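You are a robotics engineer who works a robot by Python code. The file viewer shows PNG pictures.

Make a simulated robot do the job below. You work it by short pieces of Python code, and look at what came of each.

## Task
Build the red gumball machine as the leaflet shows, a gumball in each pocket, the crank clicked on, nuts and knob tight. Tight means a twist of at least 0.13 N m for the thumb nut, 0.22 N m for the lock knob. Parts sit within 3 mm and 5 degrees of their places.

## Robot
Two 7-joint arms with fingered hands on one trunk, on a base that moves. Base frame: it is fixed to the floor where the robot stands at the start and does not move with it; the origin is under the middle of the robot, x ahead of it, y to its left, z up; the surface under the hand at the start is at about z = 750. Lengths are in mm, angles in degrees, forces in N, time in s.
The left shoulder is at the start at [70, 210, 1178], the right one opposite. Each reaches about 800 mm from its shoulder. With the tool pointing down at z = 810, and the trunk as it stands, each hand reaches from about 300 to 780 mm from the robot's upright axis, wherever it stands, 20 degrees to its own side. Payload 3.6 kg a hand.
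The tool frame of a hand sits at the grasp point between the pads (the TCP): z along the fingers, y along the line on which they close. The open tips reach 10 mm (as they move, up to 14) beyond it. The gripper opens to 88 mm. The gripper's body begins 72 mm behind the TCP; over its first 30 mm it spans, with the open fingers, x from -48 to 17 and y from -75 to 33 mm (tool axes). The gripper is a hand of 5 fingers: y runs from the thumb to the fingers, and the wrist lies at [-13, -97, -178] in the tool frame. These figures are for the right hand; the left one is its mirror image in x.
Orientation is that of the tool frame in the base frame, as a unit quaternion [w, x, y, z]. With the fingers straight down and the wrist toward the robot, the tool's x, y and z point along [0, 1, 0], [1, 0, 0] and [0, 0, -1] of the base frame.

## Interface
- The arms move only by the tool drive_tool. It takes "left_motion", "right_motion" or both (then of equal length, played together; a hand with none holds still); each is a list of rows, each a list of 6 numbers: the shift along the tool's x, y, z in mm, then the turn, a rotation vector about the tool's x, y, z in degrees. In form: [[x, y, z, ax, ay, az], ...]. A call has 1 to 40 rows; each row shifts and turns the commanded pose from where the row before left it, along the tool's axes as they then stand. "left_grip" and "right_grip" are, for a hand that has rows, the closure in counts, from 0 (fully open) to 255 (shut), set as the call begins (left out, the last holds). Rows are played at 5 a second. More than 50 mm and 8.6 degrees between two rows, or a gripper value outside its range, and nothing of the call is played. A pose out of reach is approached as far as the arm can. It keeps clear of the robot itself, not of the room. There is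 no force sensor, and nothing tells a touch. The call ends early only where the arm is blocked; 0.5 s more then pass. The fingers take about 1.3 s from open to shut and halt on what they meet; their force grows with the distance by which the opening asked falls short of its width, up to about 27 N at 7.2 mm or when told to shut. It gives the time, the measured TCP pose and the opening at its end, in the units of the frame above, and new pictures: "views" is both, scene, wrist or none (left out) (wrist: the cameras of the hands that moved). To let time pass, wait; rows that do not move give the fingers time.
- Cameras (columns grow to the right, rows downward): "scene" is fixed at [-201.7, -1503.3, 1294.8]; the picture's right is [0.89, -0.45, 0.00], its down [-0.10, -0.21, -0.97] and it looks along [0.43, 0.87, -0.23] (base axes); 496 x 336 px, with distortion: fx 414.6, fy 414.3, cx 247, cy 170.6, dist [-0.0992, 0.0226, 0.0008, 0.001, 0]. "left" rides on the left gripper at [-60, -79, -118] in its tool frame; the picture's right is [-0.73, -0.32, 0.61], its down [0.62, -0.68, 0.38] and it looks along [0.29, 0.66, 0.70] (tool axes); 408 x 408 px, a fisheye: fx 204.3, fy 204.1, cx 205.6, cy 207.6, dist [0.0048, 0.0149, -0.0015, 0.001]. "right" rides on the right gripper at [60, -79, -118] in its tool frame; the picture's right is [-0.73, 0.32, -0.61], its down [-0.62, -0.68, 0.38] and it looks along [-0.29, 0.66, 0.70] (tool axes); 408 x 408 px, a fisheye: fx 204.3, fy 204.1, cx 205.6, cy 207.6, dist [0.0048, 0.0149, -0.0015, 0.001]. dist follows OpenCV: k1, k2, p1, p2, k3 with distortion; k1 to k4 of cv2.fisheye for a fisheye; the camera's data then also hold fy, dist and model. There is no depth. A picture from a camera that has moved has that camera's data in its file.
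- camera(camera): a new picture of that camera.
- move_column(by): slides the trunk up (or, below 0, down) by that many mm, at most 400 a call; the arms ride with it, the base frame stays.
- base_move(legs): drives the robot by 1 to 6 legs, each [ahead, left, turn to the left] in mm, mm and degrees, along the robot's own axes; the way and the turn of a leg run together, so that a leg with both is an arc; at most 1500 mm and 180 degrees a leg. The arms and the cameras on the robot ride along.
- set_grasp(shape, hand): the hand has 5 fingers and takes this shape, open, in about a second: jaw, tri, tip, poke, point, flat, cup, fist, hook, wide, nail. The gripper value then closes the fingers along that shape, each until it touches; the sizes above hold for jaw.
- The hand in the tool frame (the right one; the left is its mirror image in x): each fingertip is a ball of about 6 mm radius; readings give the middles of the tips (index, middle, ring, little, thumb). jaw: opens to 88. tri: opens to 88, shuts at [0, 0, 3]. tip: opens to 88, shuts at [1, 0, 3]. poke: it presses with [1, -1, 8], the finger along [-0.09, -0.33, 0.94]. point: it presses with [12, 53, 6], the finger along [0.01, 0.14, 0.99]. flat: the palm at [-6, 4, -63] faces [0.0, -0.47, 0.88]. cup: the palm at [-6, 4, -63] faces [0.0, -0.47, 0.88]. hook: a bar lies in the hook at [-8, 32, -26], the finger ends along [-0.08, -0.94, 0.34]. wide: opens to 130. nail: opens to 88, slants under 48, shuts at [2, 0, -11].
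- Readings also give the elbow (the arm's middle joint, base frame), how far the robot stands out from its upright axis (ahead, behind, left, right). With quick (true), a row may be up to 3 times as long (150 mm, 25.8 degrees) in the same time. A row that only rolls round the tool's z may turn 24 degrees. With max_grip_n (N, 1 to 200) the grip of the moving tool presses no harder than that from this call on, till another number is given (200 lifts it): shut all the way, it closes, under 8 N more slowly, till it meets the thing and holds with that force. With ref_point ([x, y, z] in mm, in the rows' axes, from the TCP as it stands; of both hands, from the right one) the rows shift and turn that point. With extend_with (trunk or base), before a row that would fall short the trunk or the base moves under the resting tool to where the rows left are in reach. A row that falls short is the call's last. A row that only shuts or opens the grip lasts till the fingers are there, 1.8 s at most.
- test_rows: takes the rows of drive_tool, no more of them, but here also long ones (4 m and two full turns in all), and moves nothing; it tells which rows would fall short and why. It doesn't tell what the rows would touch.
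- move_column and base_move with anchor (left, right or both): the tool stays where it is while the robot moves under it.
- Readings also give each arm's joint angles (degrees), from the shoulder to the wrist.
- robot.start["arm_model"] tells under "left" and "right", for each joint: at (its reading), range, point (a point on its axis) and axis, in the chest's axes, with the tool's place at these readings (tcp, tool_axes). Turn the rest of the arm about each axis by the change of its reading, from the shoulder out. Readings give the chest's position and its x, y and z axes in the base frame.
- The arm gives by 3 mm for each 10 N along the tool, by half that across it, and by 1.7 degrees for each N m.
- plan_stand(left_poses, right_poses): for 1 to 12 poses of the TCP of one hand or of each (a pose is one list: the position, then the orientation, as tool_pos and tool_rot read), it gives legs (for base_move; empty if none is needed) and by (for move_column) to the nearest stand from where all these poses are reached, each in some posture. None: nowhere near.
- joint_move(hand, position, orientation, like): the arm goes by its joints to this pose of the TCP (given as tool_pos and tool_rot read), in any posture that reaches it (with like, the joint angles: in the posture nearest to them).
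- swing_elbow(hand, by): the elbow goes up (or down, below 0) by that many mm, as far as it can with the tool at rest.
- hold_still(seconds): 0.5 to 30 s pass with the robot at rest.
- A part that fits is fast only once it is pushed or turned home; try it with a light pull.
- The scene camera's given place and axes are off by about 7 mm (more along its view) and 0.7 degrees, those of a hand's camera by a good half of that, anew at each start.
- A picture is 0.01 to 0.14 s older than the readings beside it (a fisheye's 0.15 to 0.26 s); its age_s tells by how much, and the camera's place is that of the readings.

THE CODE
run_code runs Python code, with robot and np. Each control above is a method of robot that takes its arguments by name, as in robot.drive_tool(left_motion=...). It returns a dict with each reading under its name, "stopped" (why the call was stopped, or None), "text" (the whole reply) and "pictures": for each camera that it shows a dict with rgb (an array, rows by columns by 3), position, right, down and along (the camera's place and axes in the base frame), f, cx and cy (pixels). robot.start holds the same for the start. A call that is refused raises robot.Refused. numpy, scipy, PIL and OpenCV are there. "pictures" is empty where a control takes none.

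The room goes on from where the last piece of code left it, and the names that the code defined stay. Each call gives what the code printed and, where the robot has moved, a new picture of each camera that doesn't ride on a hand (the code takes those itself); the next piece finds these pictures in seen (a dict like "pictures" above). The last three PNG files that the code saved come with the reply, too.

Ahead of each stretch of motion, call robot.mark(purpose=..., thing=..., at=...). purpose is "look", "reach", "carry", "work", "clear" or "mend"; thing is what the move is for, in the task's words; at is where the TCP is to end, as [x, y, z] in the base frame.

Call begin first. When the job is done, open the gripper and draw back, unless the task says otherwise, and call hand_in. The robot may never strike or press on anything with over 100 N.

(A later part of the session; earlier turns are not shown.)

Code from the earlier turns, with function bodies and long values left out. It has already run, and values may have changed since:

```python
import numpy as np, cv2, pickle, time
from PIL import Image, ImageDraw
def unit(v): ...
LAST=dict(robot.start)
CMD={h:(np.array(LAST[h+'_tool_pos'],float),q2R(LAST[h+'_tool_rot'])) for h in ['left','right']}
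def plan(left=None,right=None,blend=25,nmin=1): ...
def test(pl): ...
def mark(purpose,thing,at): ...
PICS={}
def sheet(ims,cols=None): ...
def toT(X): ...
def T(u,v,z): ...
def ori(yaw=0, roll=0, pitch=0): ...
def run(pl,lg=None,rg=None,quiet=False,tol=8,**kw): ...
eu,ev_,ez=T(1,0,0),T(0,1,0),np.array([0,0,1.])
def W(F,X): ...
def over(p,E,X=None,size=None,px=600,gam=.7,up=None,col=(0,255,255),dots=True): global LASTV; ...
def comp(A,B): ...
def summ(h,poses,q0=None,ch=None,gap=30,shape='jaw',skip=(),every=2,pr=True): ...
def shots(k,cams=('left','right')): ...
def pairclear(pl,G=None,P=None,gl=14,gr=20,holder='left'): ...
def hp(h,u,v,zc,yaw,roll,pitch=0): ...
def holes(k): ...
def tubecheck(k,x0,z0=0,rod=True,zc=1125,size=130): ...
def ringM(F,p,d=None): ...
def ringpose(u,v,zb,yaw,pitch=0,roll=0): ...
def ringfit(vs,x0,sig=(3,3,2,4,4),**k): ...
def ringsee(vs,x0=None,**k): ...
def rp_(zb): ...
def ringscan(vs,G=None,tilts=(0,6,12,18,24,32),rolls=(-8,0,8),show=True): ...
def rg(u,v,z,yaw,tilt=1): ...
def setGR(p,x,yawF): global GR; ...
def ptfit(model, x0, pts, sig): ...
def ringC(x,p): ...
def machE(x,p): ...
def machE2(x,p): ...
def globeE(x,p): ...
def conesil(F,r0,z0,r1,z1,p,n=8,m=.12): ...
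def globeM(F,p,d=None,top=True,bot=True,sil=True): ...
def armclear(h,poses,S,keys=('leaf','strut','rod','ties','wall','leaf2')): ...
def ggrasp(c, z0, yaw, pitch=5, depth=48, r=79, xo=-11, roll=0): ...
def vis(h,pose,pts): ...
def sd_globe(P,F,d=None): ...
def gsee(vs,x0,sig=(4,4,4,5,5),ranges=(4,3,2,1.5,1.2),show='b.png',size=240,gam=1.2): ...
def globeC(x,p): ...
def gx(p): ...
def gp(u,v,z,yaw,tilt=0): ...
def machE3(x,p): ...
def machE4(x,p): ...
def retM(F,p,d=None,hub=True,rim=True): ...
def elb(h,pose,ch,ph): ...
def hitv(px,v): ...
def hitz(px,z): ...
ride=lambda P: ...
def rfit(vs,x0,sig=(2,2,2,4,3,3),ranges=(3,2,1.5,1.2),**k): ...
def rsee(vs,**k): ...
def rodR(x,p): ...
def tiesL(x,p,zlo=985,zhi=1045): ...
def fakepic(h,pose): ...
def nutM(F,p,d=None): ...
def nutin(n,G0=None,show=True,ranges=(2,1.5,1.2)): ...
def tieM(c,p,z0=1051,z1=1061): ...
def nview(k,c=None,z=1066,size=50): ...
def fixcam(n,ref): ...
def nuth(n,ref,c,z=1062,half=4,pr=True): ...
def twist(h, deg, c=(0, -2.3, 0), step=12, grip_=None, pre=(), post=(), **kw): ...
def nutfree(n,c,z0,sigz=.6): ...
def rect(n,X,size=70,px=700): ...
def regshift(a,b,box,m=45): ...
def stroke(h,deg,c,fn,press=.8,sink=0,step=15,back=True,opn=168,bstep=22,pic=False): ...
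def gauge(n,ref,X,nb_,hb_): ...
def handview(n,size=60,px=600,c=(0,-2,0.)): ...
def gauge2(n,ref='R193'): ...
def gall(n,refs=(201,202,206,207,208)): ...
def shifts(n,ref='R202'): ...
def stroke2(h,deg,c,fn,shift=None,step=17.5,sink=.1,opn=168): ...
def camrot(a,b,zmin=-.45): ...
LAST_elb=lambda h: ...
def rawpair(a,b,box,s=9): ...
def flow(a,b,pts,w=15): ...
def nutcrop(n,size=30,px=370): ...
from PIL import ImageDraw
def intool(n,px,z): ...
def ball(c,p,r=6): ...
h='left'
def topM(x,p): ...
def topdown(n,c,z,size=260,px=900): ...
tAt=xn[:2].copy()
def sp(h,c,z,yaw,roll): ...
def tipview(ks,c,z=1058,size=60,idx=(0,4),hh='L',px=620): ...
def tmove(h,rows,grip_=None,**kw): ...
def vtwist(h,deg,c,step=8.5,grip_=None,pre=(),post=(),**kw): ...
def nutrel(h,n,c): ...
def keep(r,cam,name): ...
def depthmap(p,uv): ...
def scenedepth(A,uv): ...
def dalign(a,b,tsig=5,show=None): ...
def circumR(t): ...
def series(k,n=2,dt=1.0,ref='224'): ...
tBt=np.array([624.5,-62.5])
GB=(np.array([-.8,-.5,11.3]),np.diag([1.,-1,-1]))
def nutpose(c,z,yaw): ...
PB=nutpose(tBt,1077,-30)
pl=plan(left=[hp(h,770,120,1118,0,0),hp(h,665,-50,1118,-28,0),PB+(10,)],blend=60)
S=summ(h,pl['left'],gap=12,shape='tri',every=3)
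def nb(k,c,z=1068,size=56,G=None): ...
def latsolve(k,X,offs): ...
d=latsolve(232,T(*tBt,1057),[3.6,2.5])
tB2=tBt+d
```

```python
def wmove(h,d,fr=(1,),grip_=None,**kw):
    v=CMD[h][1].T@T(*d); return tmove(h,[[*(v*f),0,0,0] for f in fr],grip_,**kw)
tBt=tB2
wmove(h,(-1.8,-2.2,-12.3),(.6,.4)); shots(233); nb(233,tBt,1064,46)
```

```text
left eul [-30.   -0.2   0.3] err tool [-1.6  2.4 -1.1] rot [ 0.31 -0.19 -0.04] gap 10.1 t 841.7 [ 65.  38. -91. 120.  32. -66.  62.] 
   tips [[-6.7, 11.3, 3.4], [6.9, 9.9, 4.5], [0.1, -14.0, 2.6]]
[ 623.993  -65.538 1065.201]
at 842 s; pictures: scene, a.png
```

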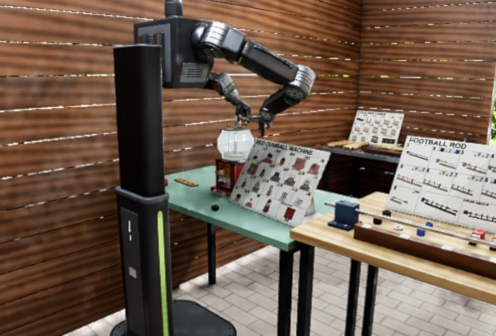

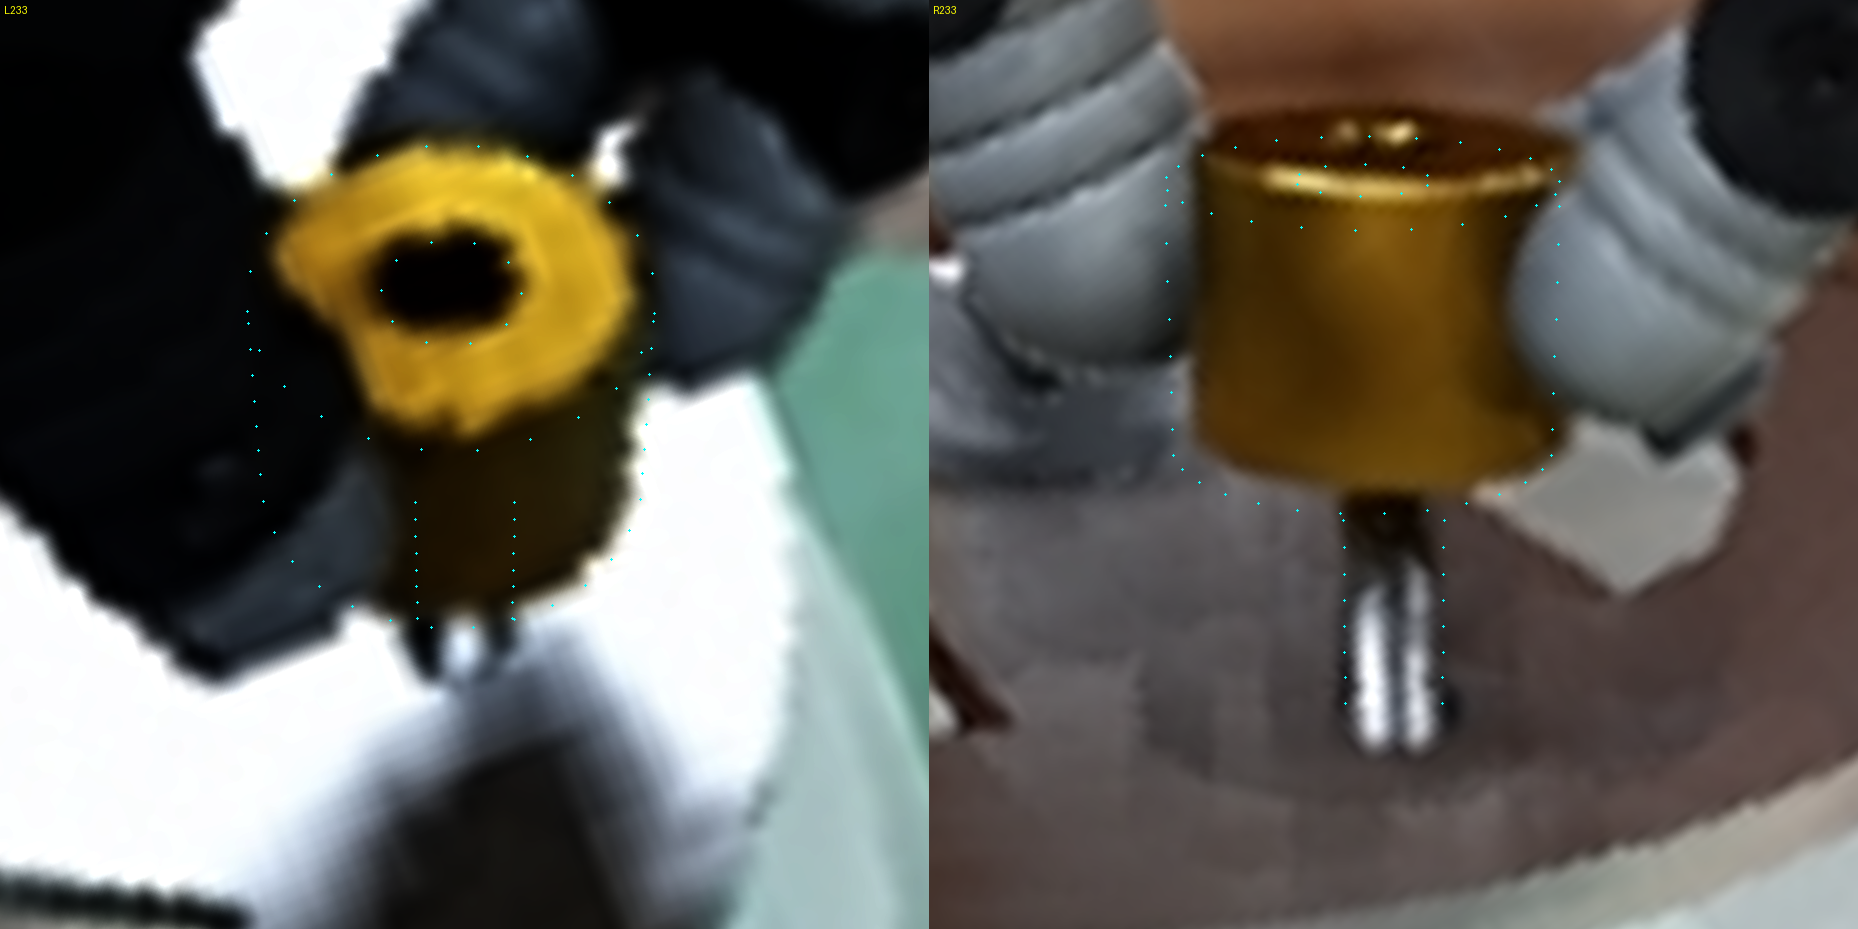

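```python
v=CMD[h][1].T@T(-.15,-.9,0); tmove(h,[[v[0],v[1],1.5,0,0,0],[0,0,2.5,0,0,0],[0,0,3.5,0,0,0]]); shots(234); nb(234,tBt,1060,46)
```

```text
left eul [-30.   -0.2   0.3] err tool [-1.6  0.3 -1.1] rot [ 0.31 -0.19 -0.04] gap 10.3 t 843.2 [ 64.  37. -92. 120.  31. -65.  62.] 
   tips [[-6.7, 11.3, 3.4], [6.7, 9.5, 2.9], [0.1, -14.0, 2.6]]
[ 624.162  -65.285 1057.581]
at 844 s; pictures: scene, a.png
```

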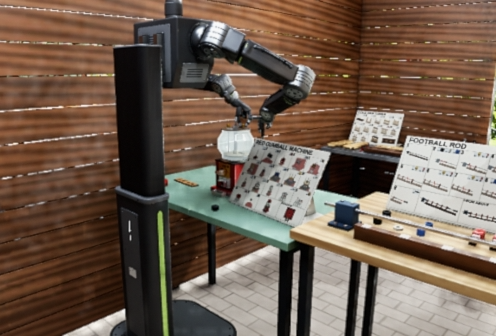

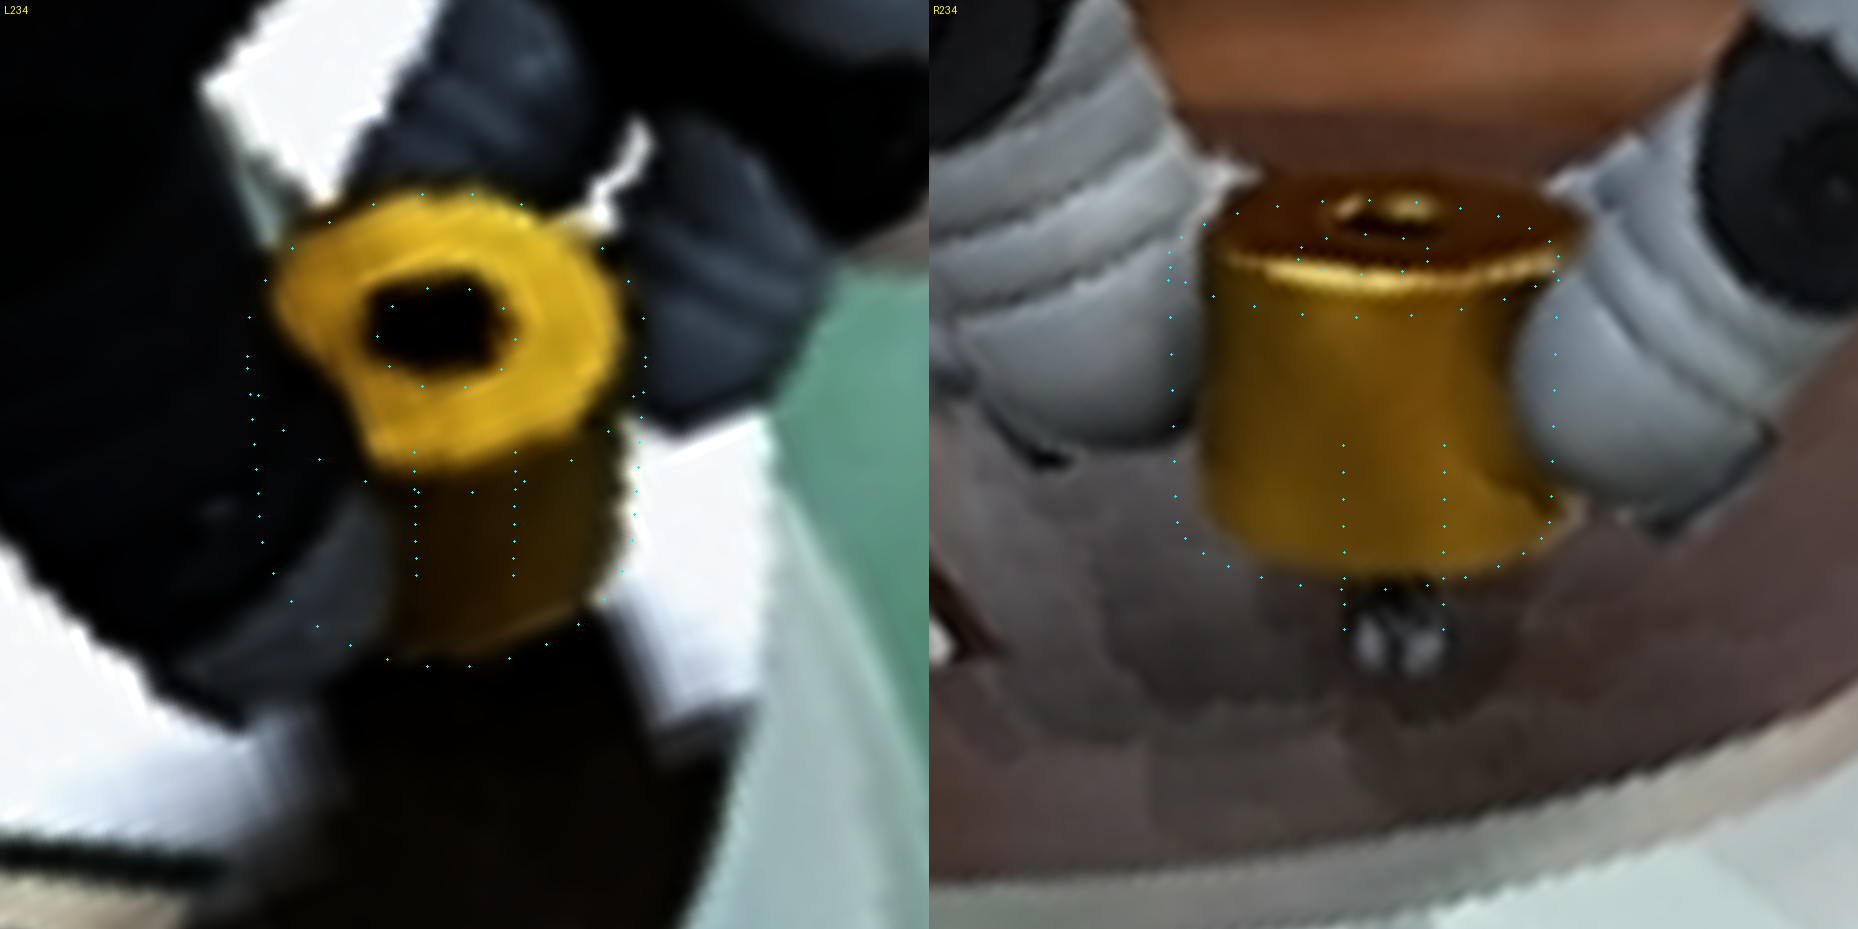

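```python
tmove(h,[[0,0,3,0,0,0],[0,0,1.8,0,0,0]]); shots(235); nb(235,tBt,1058,46)
dalign('R234','R235');
```

```text
left eul [-30.   -0.1   0.2] err tool [-0.3  2.2 -2.5] rot [ 0.23 -0.1  -0.04] gap 10.3 t 844.5 [ 64.  37. -92. 119.  31. -65.  62.] 
   tips [[-6.7, 11.3, 3.4], [6.7, 9.5, 2.9], [0.1, -14.0, 2.6]]
[ 624.456  -65.453 1053.509]
R234 R235 rot [-0.009 -0.002  0.002] tr [0.1 0.1 0. ] 14293 sd [0.008 0.003 0.004 0.015 0.014 0.031]
at 845 s; pictures: scene, a.png
```

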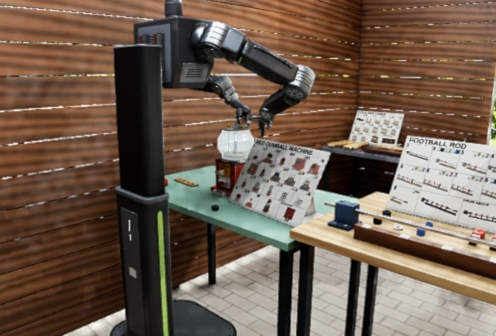

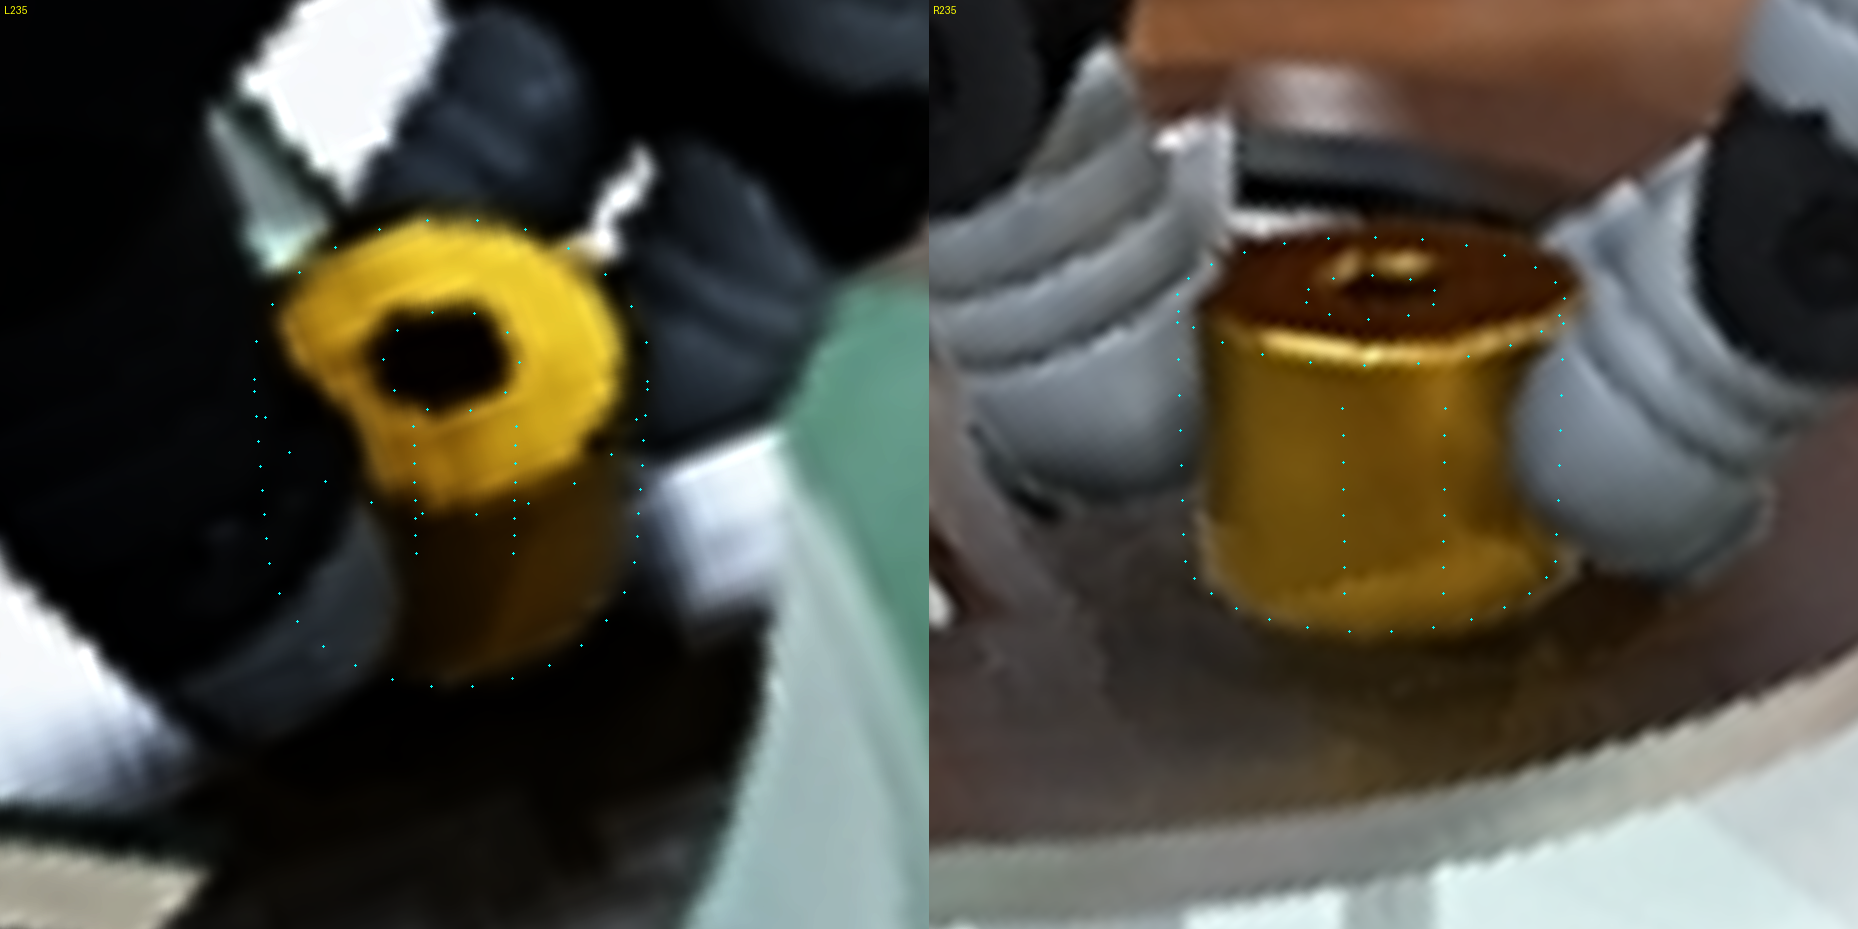

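```python
def sideview(n,F,px=900):
    p=PICS[n]; ys=np.arange(-60,61,10.); zs=np.arange(-90,11,10.)
    E=[W(F,np.array([[0,y,z] for z in np.arange(-90,11,2.)])) for y in (-45,-40,40,45)]+[W(F,np.array([[0,y,z] for y in np.arange(-60,61,2.)])) for z in (-44,0)]
    return over(n,E,X=W(F,np.array([0,0,-35.])),size=150,px=px,gam=.55,up=ez)
sheet([sideview('R214',PICS['L214']['toolb']),sideview('R235',PICS['L235']['toolb'])]).save('a.png')
```

```text
at 845 s; pictures: a.png
```

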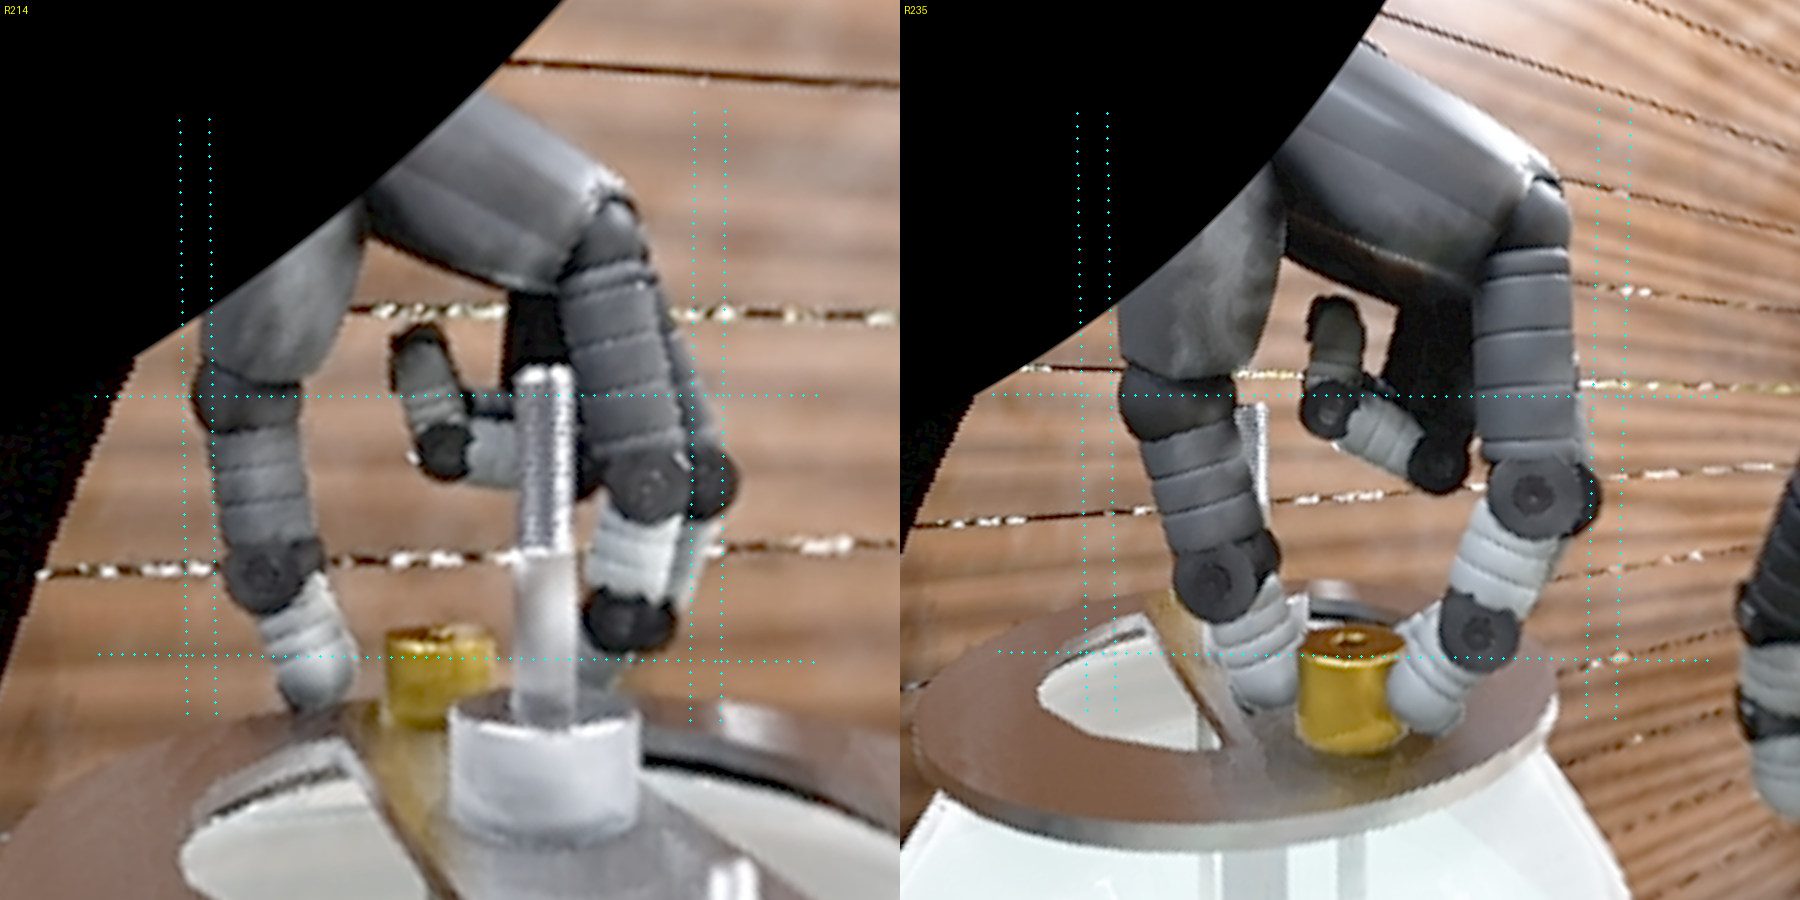

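```python
mark('work','thumb nut',CMD[h][0])
CB=(-1.0,-.5,0)
tmove(h,[[0,0,1.0,0,0,0]]+[[0,0,.04,0,0,100/6]]*6,ref_point=list(CB)); shots(236)
print(circumR(np.array(PICS['L236']['tips'])[[0,1,4]])); dalign('R234','R236')
nb(236,tBt,1058,46)
sheet([PICS['L236']['rgb'],PICS['R236']['rgb']]).resize((1836,918),Image.LANCZOS).save('b.png')
```

```text
left eul [-129.8   -0.3   -0.2] err tool [ 3.2 -0.7 -2.3] rot [-0.17 -0.32 -0.22] gap 9.7 t 846.9 [ 74.  27. -95.  84. 115. -67. -82.] 
   tips [[-8.0, 10.9, 1.9], [7.7, 8.8, 2.4], [-1.2, -13.0, 3.0]]
(array([-1.6, -0.6]), 13.2)
R234 R236 rot [-0.01  -0.012 -0.001] tr [-0.2 -0.1  0.4] 14293 sd [0.008 0.004 0.004 0.015 0.015 0.03 ]
[ 626.609  -66.425 1052.98 ]
at 847 s; pictures: scene, a.png, b.png
```

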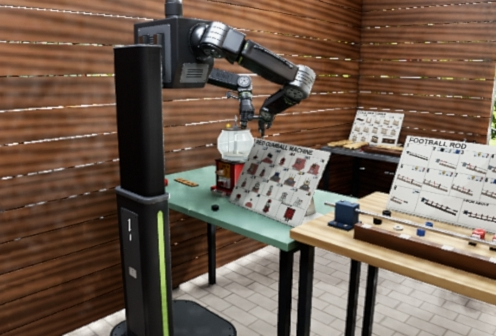

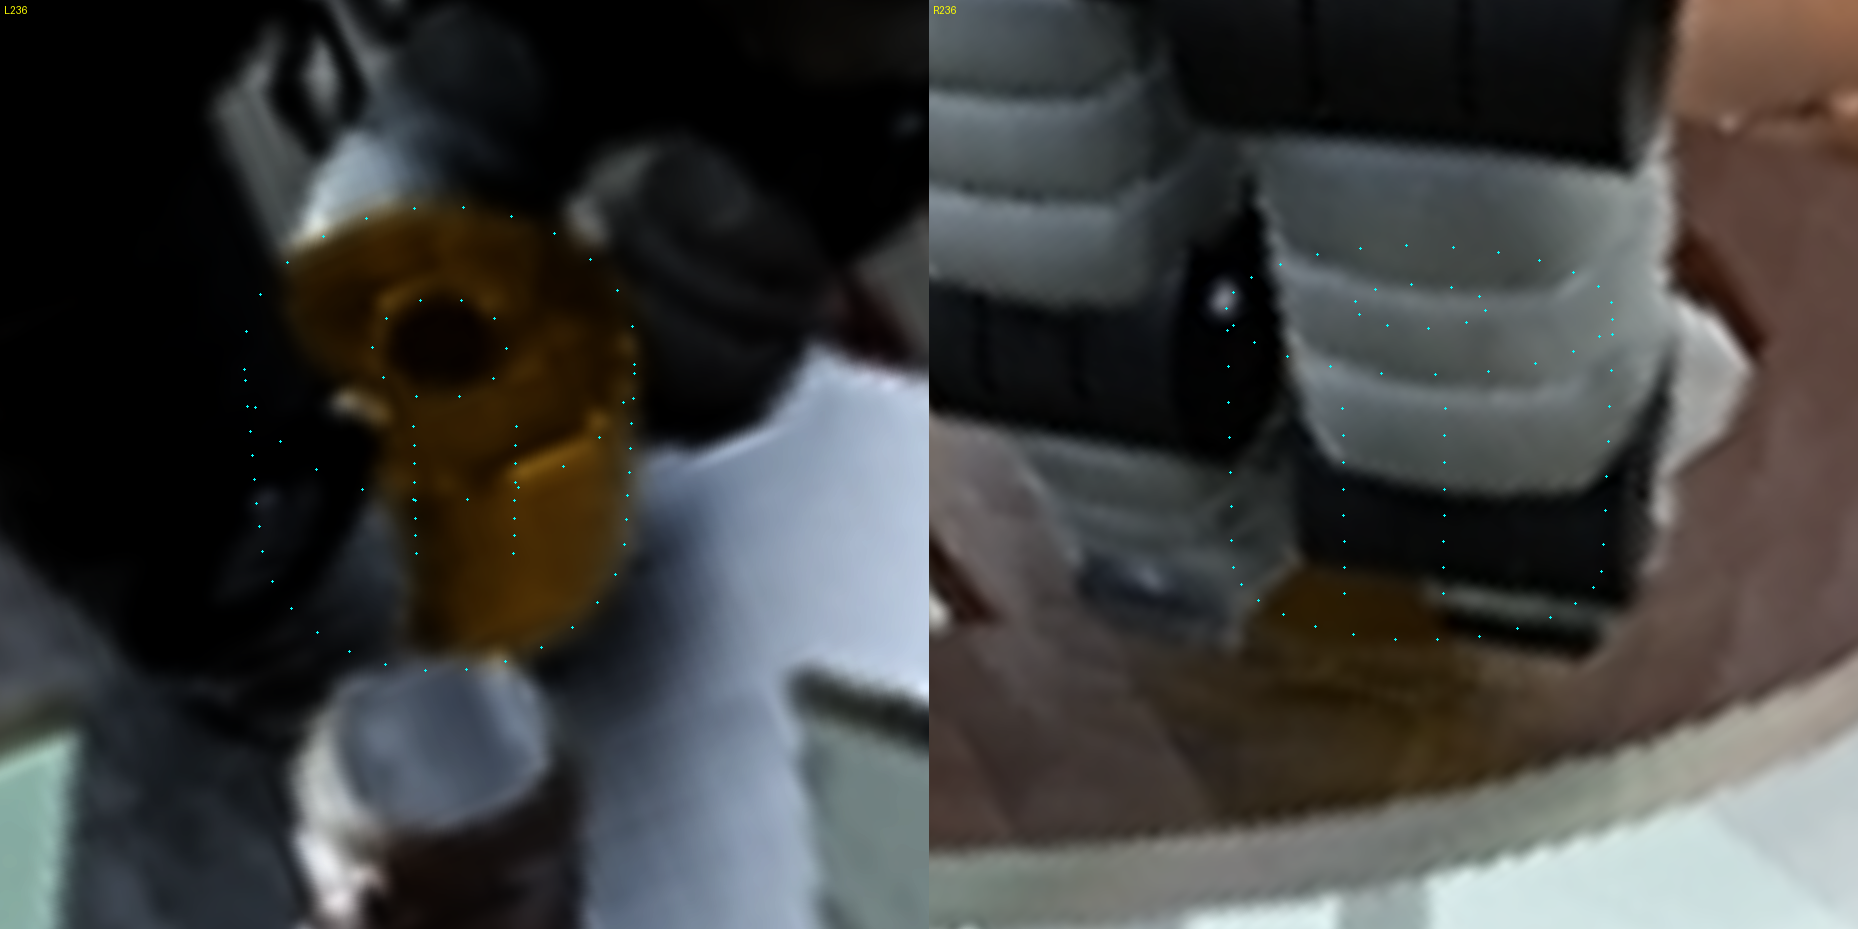

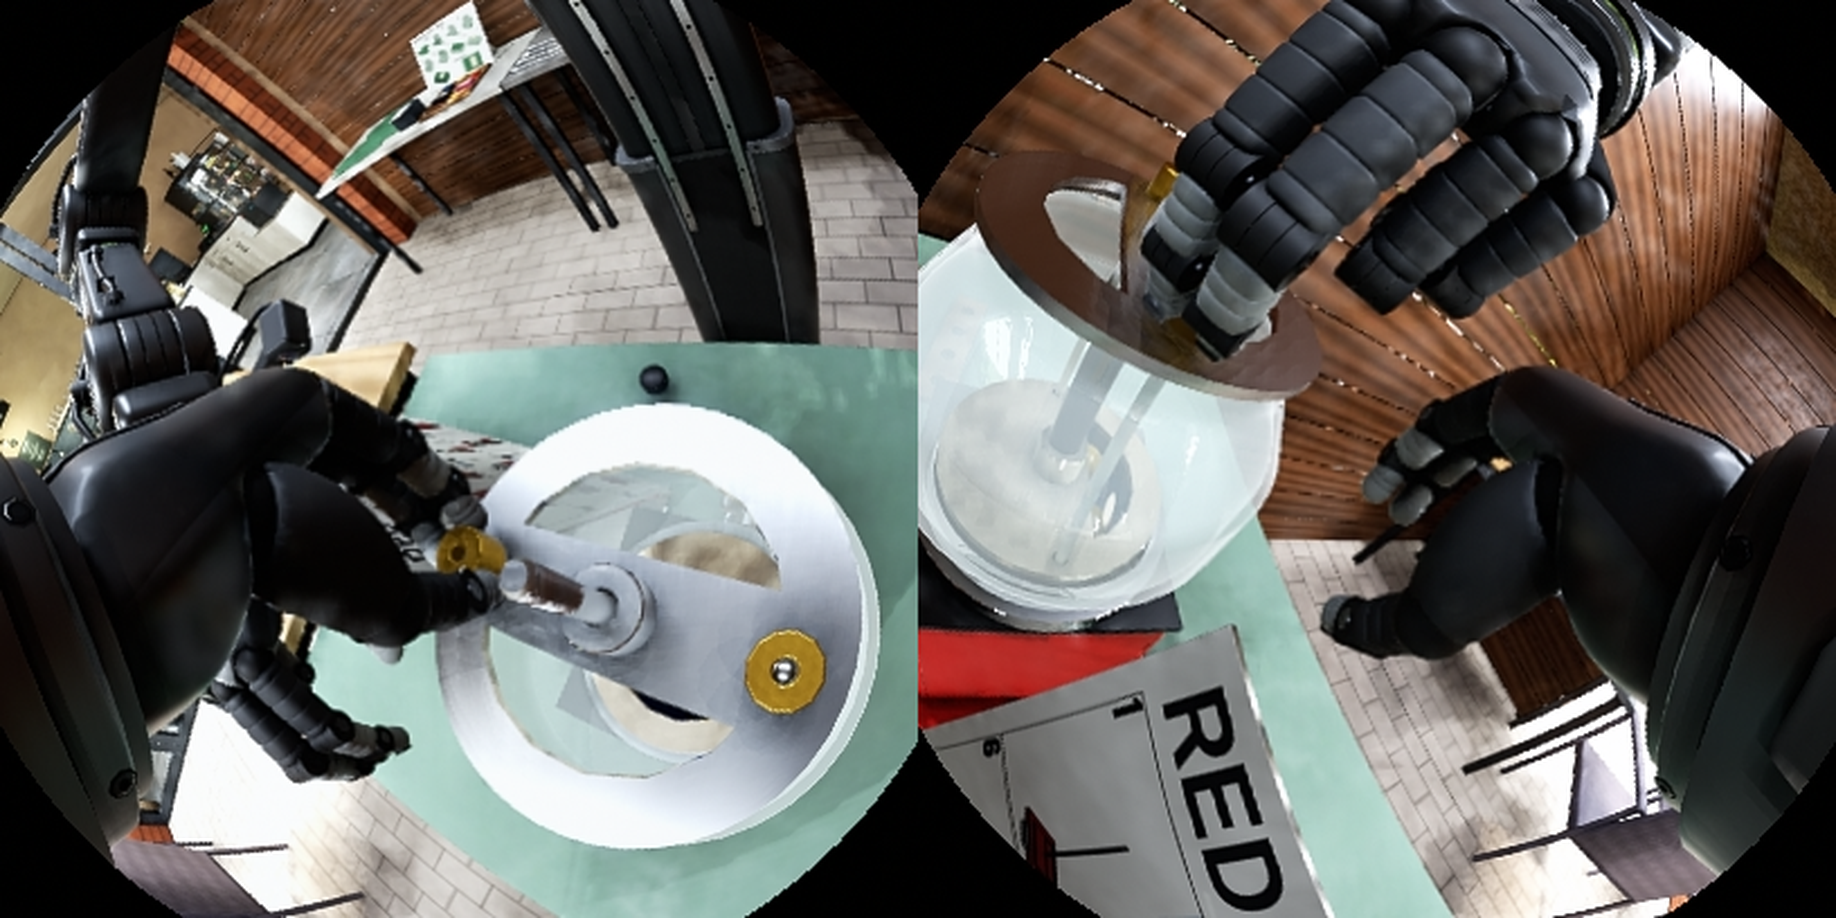

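```python
Z=lambda n:[[0]*6]*n
def back(h,deg,c,dz=0,opn=168,step=20):
    n=int(np.ceil(deg/step)); tmove(h,Z(2)+[[0,0,dz/n,0,0,-deg/n]]*n,opn,ref_point=list(c))
def fwd(h,deg,c,fn=10,press=0,sink=.22,step=17,pre=4):
    n=int(np.ceil(deg/step)); tmove(h,Z(pre-1)+[[0,0,press,0,0,0]]+[[0,0,sink/n,0,0,deg/n]]*n,255,ref_point=list(c),max_grip_n=fn)
    print('   R',circumR(np.array(LAST[h+'_fingertips'])[[0,1,4]]))
back(h,100,CB,-1.2); shots(237)
fwd(h,100,CB,press=.8); back(h,100,CB,-.8); shots(238)
fwd(h,100,CB,press=.8); back(h,100,CB,-.8); shots(239)
XB=T(*tBt,1057)
sheet([over(n,[],X=XB,px=620,size=50,gam=.8,up=ez) for n in ('R237','R238','R239','L237','L238','L239')],3).save('a.png')
```

```text
left eul [-30.   -0.3   0.2] err tool [-0.5  3.6 -2.6] rot [ 0.22 -0.26  0.05] gap 31.3 t 850.6 [ 64.  37. -93. 119.  30. -64.  63.] 
   tips [[-7.3, 21.0, 3.0], [6.5, 21.5, 3.3], [0.4, -22.1, 1.7]]
left eul [-129.9   -0.2   -0.3] err tool [ 2.7  0.8 -2.4] rot [-0.27 -0.18 -0.11] gap 10.0 t 854.8 [ 74.  27. -96.  84. 115. -67. -83.] 
   tips [[-6.9, 10.9, 2.6], [6.9, 7.2, 4.4], [-2.6, -14.6, 1.8]]
   R (array([-2.8, -1.5]), 13.1)
left eul [-30.1  -0.2  -0. ] err tool [-0.   2.7 -3.1] rot [-0.01 -0.16  0.05] gap 30.7 t 857.8 [ 65.  37. -94. 119.  31. -64.  64.] 
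   tips [[-7.4, 20.9, 2.8], [7.9, 20.3, 3.1], [-0.4, -22.4, 1.7]]
left eul [-129.6   -0.2   -0.2] err tool [ 3.   0.3 -2.5] rot [-0.15 -0.21 -0.35] gap 12.6 t 861.6 [ 76.  26. -98.  84. 117. -66. -83.] 
   tips [[-8.1, 10.2, 3.0], [8.2, 8.1, 2.7], [-1.3, -13.6, 1.4]]
   R (array([-1.2, -0.7]), 12.9)
left eul [-30.2  -0.1   0.1] err tool [-1.1  3.1 -4. ] rot [ 0.07 -0.09  0.21] gap 28.2 t 864.4 [ 66.  37. -95. 119.  30. -63.  64.] 
   tips [[-7.2, 20.6, 2.9], [6.7, 21.4, 2.9], [-0.5, -21.0, 3.3]]
at 865 s; pictures: scene, a.png
```

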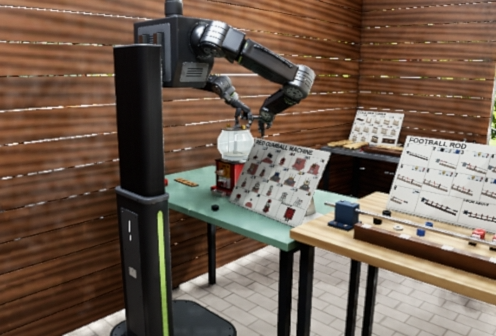

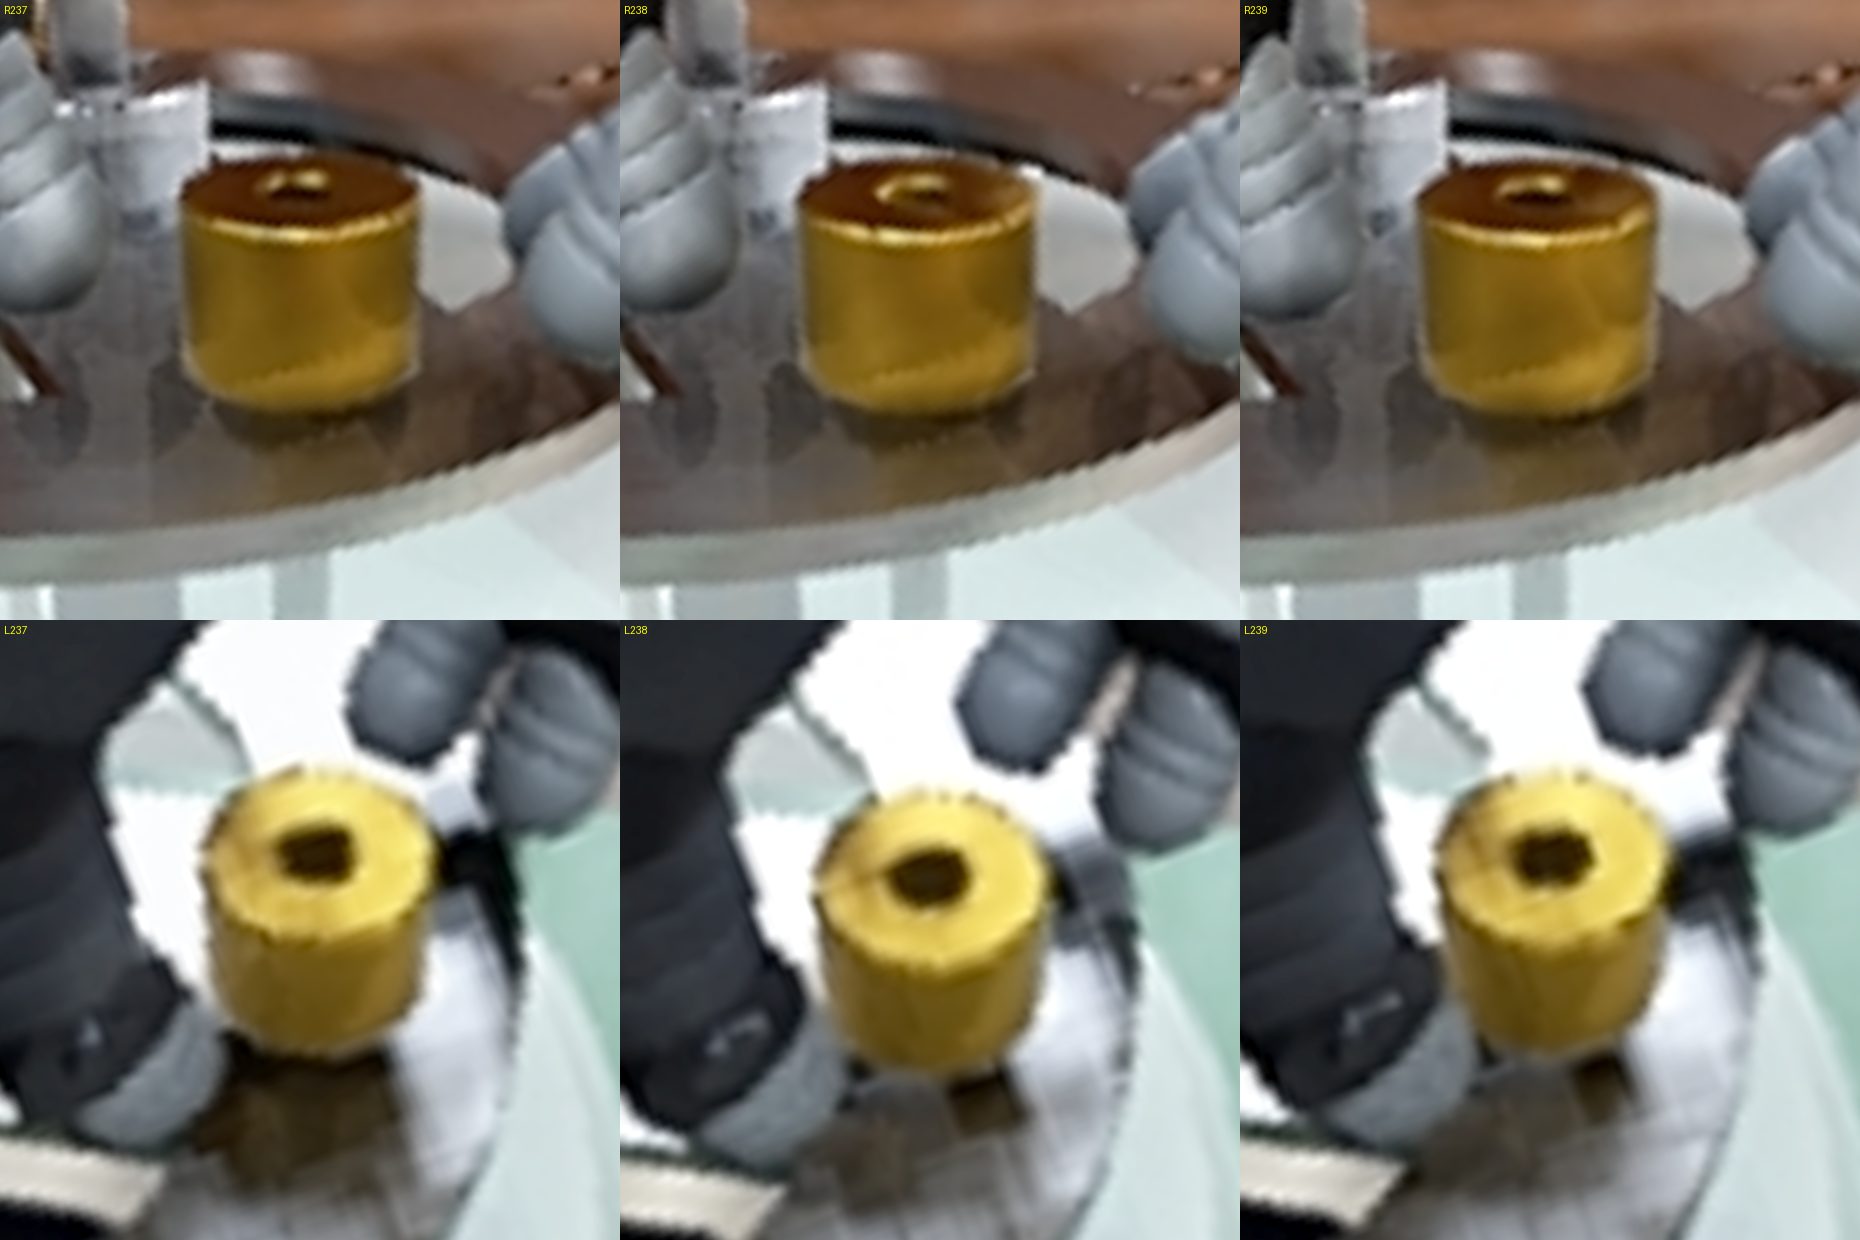

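```python
NBB=(390,350,780,510); RB=(200,790,1050,1070)
for n in ('R238','R239'): print(gauge(n,'R237',XB,NBB,RB))
for k in (237,238,239): nutfree('L%d'%k,tBt,1053.2)
im=Image.fromarray(np.array(rect('R239',XB,60,1200))); d=ImageDraw.Draw(im); d.rectangle(NBB,outline=(0,255,255)); d.rectangle(RB,outline=(0,255,255))
sheet([im.resize((900,900)),over('L236',[],X=T(*tAt,1062),size=30,px=900,gam=1.,up=eu)]).save('a.png')
```

```text
(0.2, (-6, 4, 0.89), (-2, 0, 1.0))
(0.4, (-4, 7, 0.9), (-3, -1, 1.0))
nut [ 626.   -66.5 1052.7] in tool [-0.1 -0.3 12.1]
nut [ 623.6  -66.4 1052.5] in tool [-0.7 -1.8 11.8]
nut [ 625.5  -66.1 1052.8] in tool [ 0.6 -0.8 13. ]
at 865 s; pictures: a.png
```

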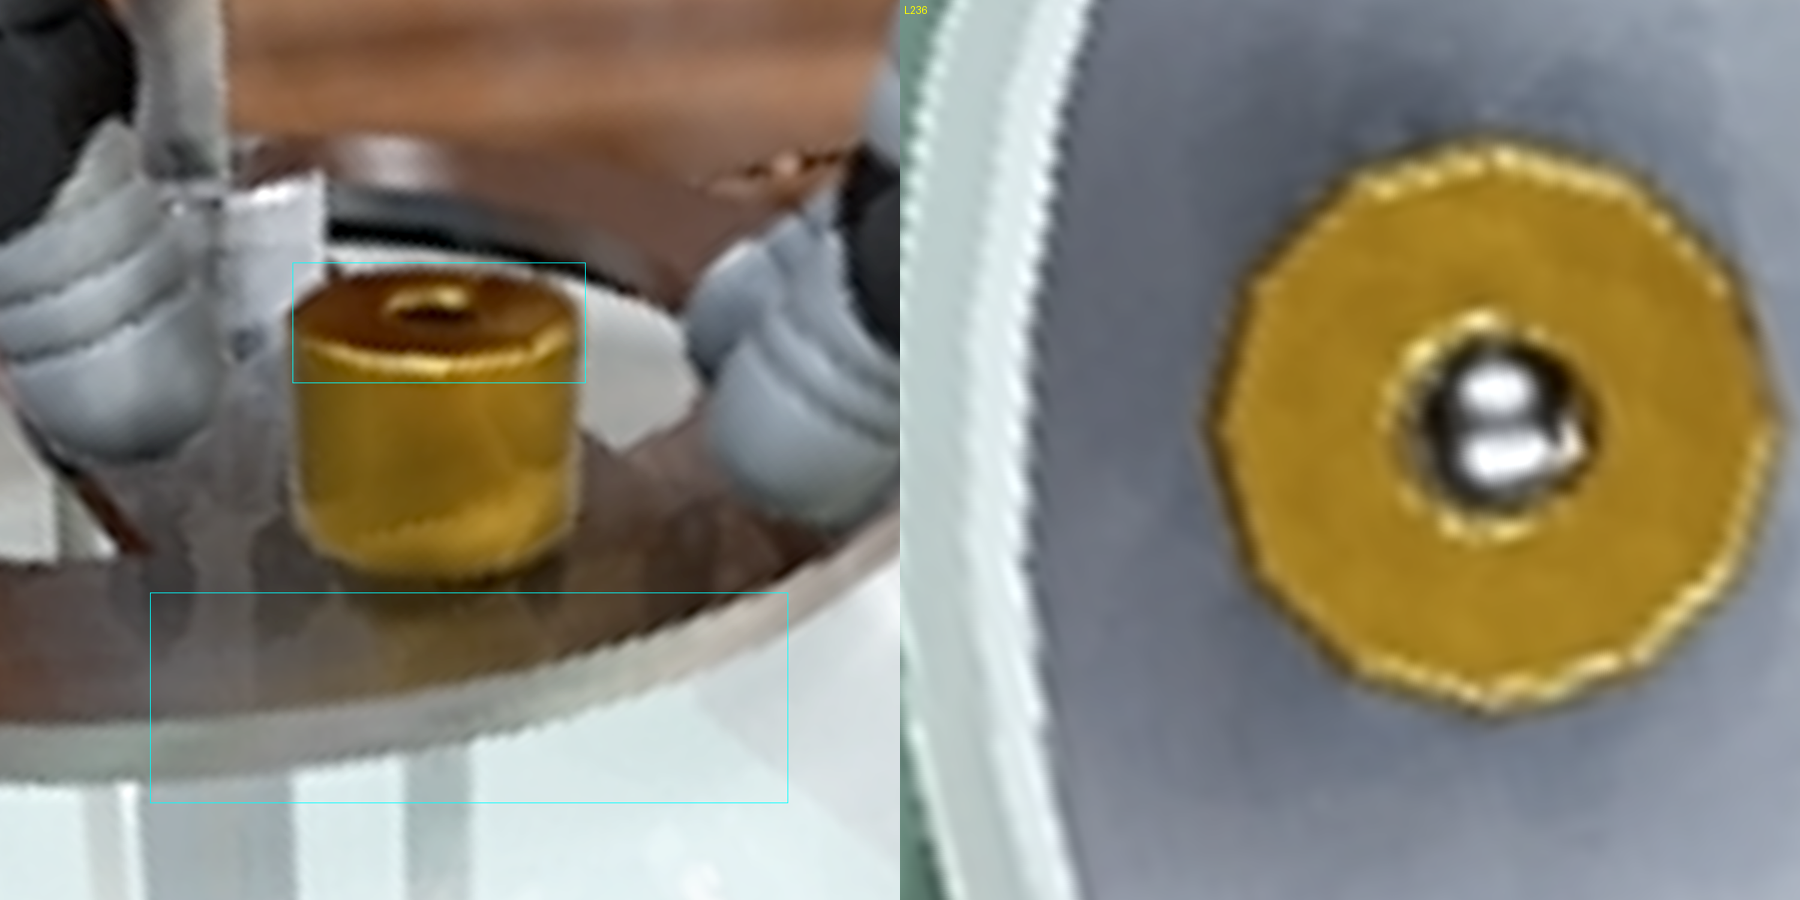

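```python
K=[240]; CB=(-.5,-.9,0); HG={}
def cyc(n,dz=0,fn=10):
    for i in range(n):
        fwd(h,100,CB,fn); shots('%dc'%K[0],('left',)); back(h,100,CB,dz if i==0 else 0); shots(K[0])
        HG[K[0]]=gauge('R%d'%K[0],'R237',XB,NBB,RB); print(K[0],HG[K[0]]); nutfree('L%d'%K[0],tBt,1053.1-HG[K[0]][0]); K[0]+=1
cyc(6,1.0)
sheet([over(n,[],X=XB,px=620,size=50,gam=.8,up=ez) for n in ('R240','R243','R245','L240','L243','L245')],3).save('a.png')
```

```text
left eul [-129.6   -0.1   -0.2] err tool [ 1.2 -0.1 -3.3] rot [-0.25 -0.07 -0.35] gap 9.5 t 868.2 [ 77.  27. -99.  85. 118. -65. -84.] 
   tips [[-7.7, 8.6, 5.0], [7.1, 7.9, 2.8], [-2.4, -14.3, 1.8]]
   R (array([-0.8, -1.9]), 12.5)
left eul [-30.1  -0.2   0.1] err tool [-0.7  4.3 -5.2] rot [ 0.15 -0.18  0.12] gap 29.7 t 871.6 [ 68.  37. -97. 119.  31. -63.  66.] 
   tips [[-6.4, 20.1, 2.8], [7.5, 21.4, 2.8], [0.4, -21.6, 3.1]]
240 (0.6, (9, 9, 0.78), (3, -3, 1.0))
nut [ 626.6  -65.5 1052.1] in tool [ 0.7 -0.5 12.5]
left eul [-130.    -0.2   -0.2] err tool [ 2.7  0.4 -3.3] rot [-0.15 -0.21  0.01] gap 10.1 t 875.3 [  78.   26. -100.   84.  119.  -64.  -84.] 
   tips [[-8.4, 10.0, 3.2], [7.3, 8.6, 4.5], [-2.0, -12.4, 1.7]]
   R (array([-1.4, -0.1]), 12.3)
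left eul [-30.1  -0.1   0.2] err tool [-0.1  1.8 -3.1] rot [ 0.23 -0.1   0.05] gap 30.1 t 878.9 [ 70.  37. -99. 119.  31. -62.  67.] 
   tips [[-6.9, 21.1, 3.6], [6.3, 19.5, 3.3], [0.1, -22.1, 3.0]]
241 (0.8, (-3, 17, 0.83), (-2, 1, 1.0))
nut [ 626.3  -65.9 1051.8] in tool [ 0.9  0.5 13.4]
left eul [-130.    -0.2   -0.2] err tool [ 1.9  0.9 -2.5] rot [-0.15 -0.21  0.01] gap 10.4 t 882.7 [  78.   26. -102.   85.  120.  -64.  -84.] 
   tips [[-7.5, 9.7, 2.5], [8.5, 7.5, 2.4], [-1.2, -14.1, 2.1]]
   R (array([-0.9, -1.3]), 12.8)
left eul [-30.   0.   0.] err tool [-0.6  1.5 -2. ] rot [ 0.    0.   -0.04] gap 30.4 t 887.1 [ 69.  37. -98. 119.  30. -62.  67.] 
   tips [[-8.3, 20.0, 4.1], [7.1, 20.6, 2.4], [-0.4, -22.0, 2.0]]
242 (1.15, (-6, 18, 0.82), (1, -5, 1.0))
nut [ 624.6  -65.4 1051.4] in tool [ 0.7 -0.9 11.2]
left eul [-129.9   -0.3   -0.1] err tool [ 1.7  1.6 -1.9] rot [-0.06 -0.34 -0.11] gap 9.5 t 891.3 [  77.   26. -101.   84.  119.  -64.  -84.] 
   tips [[-7.2, 9.1, 4.3], [7.5, 7.3, 4.8], [0.0, -15.6, 1.9]]
   R (array([-1.2, -2.5]), 13.1)
left eul [-30.2  -0.3   0.2] err tool [-0.8  3.5 -3.9] rot [ 0.22 -0.26  0.21] gap 28.4 t 895.1 [ 67.  37. -96. 119.  31. -63.  65.] 
   tips [[-6.4, 20.0, 4.2], [7.1, 21.4, 3.5], [0.0, -21.1, 3.2]]
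243 (1.45, (4, 18, 0.8), (10, -11, 0.99))
nut [ 626.3  -65.4 1051. ] in tool [ 0.9 -0.  12.7]
left eul [-129.9   -0.1   -0.4] err tool [ 2.3 -1.3 -2.3] rot [-0.36 -0.05 -0.11] gap 9.5 t 899.0 [  77.   26. -100.   84.  119.  -64.  -84.] 
   tips [[-8.5, 9.9, 4.5], [6.8, 9.7, 2.9], [-1.0, -13.0, 2.5]]
   R (array([-1. , -0.3]), 12.7)
left eul [-30.2   0.1   0.1] err tool [-0.3  2.3 -2.7] rot [0.09 0.07 0.21] gap 28.6 t 902.8 [ 69.  37. -98. 119.  31. -62.  67.] 
   tips [[-7.2, 20.9, 4.4], [7.5, 20.4, 3.0], [0.0, -22.3, 3.1]]
244 (1.45, (5, 28, 0.76), (6, -1, 0.99))
nut [ 625.7  -65.5 1051.1] in tool [ 0.5  0.  12.2]
left eul [-130.1   -0.    -0.6] err tool [ 1.8  0.4 -3.8] rot [-0.58 -0.01  0.12] gap 10.0 t 906.5 [  78.   26. -102.   84.  120.  -64.  -85.] 
   tips [[-8.2, 9.9, 3.6], [7.4, 8.7, 3.8], [-1.4, -13.0, 1.8]]
   R (array([-1.2, -0.5]), 12.5)
left eul [-30.2  -0.1   0.1] err tool [-0.6  2.4 -5.1] rot [ 0.07 -0.09  0.21] gap 31.0 t 909.9 [ 69.  37. -98. 119.  31. -62.  66.] 
   tips [[-8.0, 21.8, 3.5], [6.6, 21.0, 3.5], [0.6, -21.4, 1.8]]
245 (1.65, (1, 34, 0.76), (3, 1, 1.0))
nut [ 624.8  -65.6 1050.7] in tool [-0.5 -0.5 13.1]
at 910 s; pictures: scene, a.png
```

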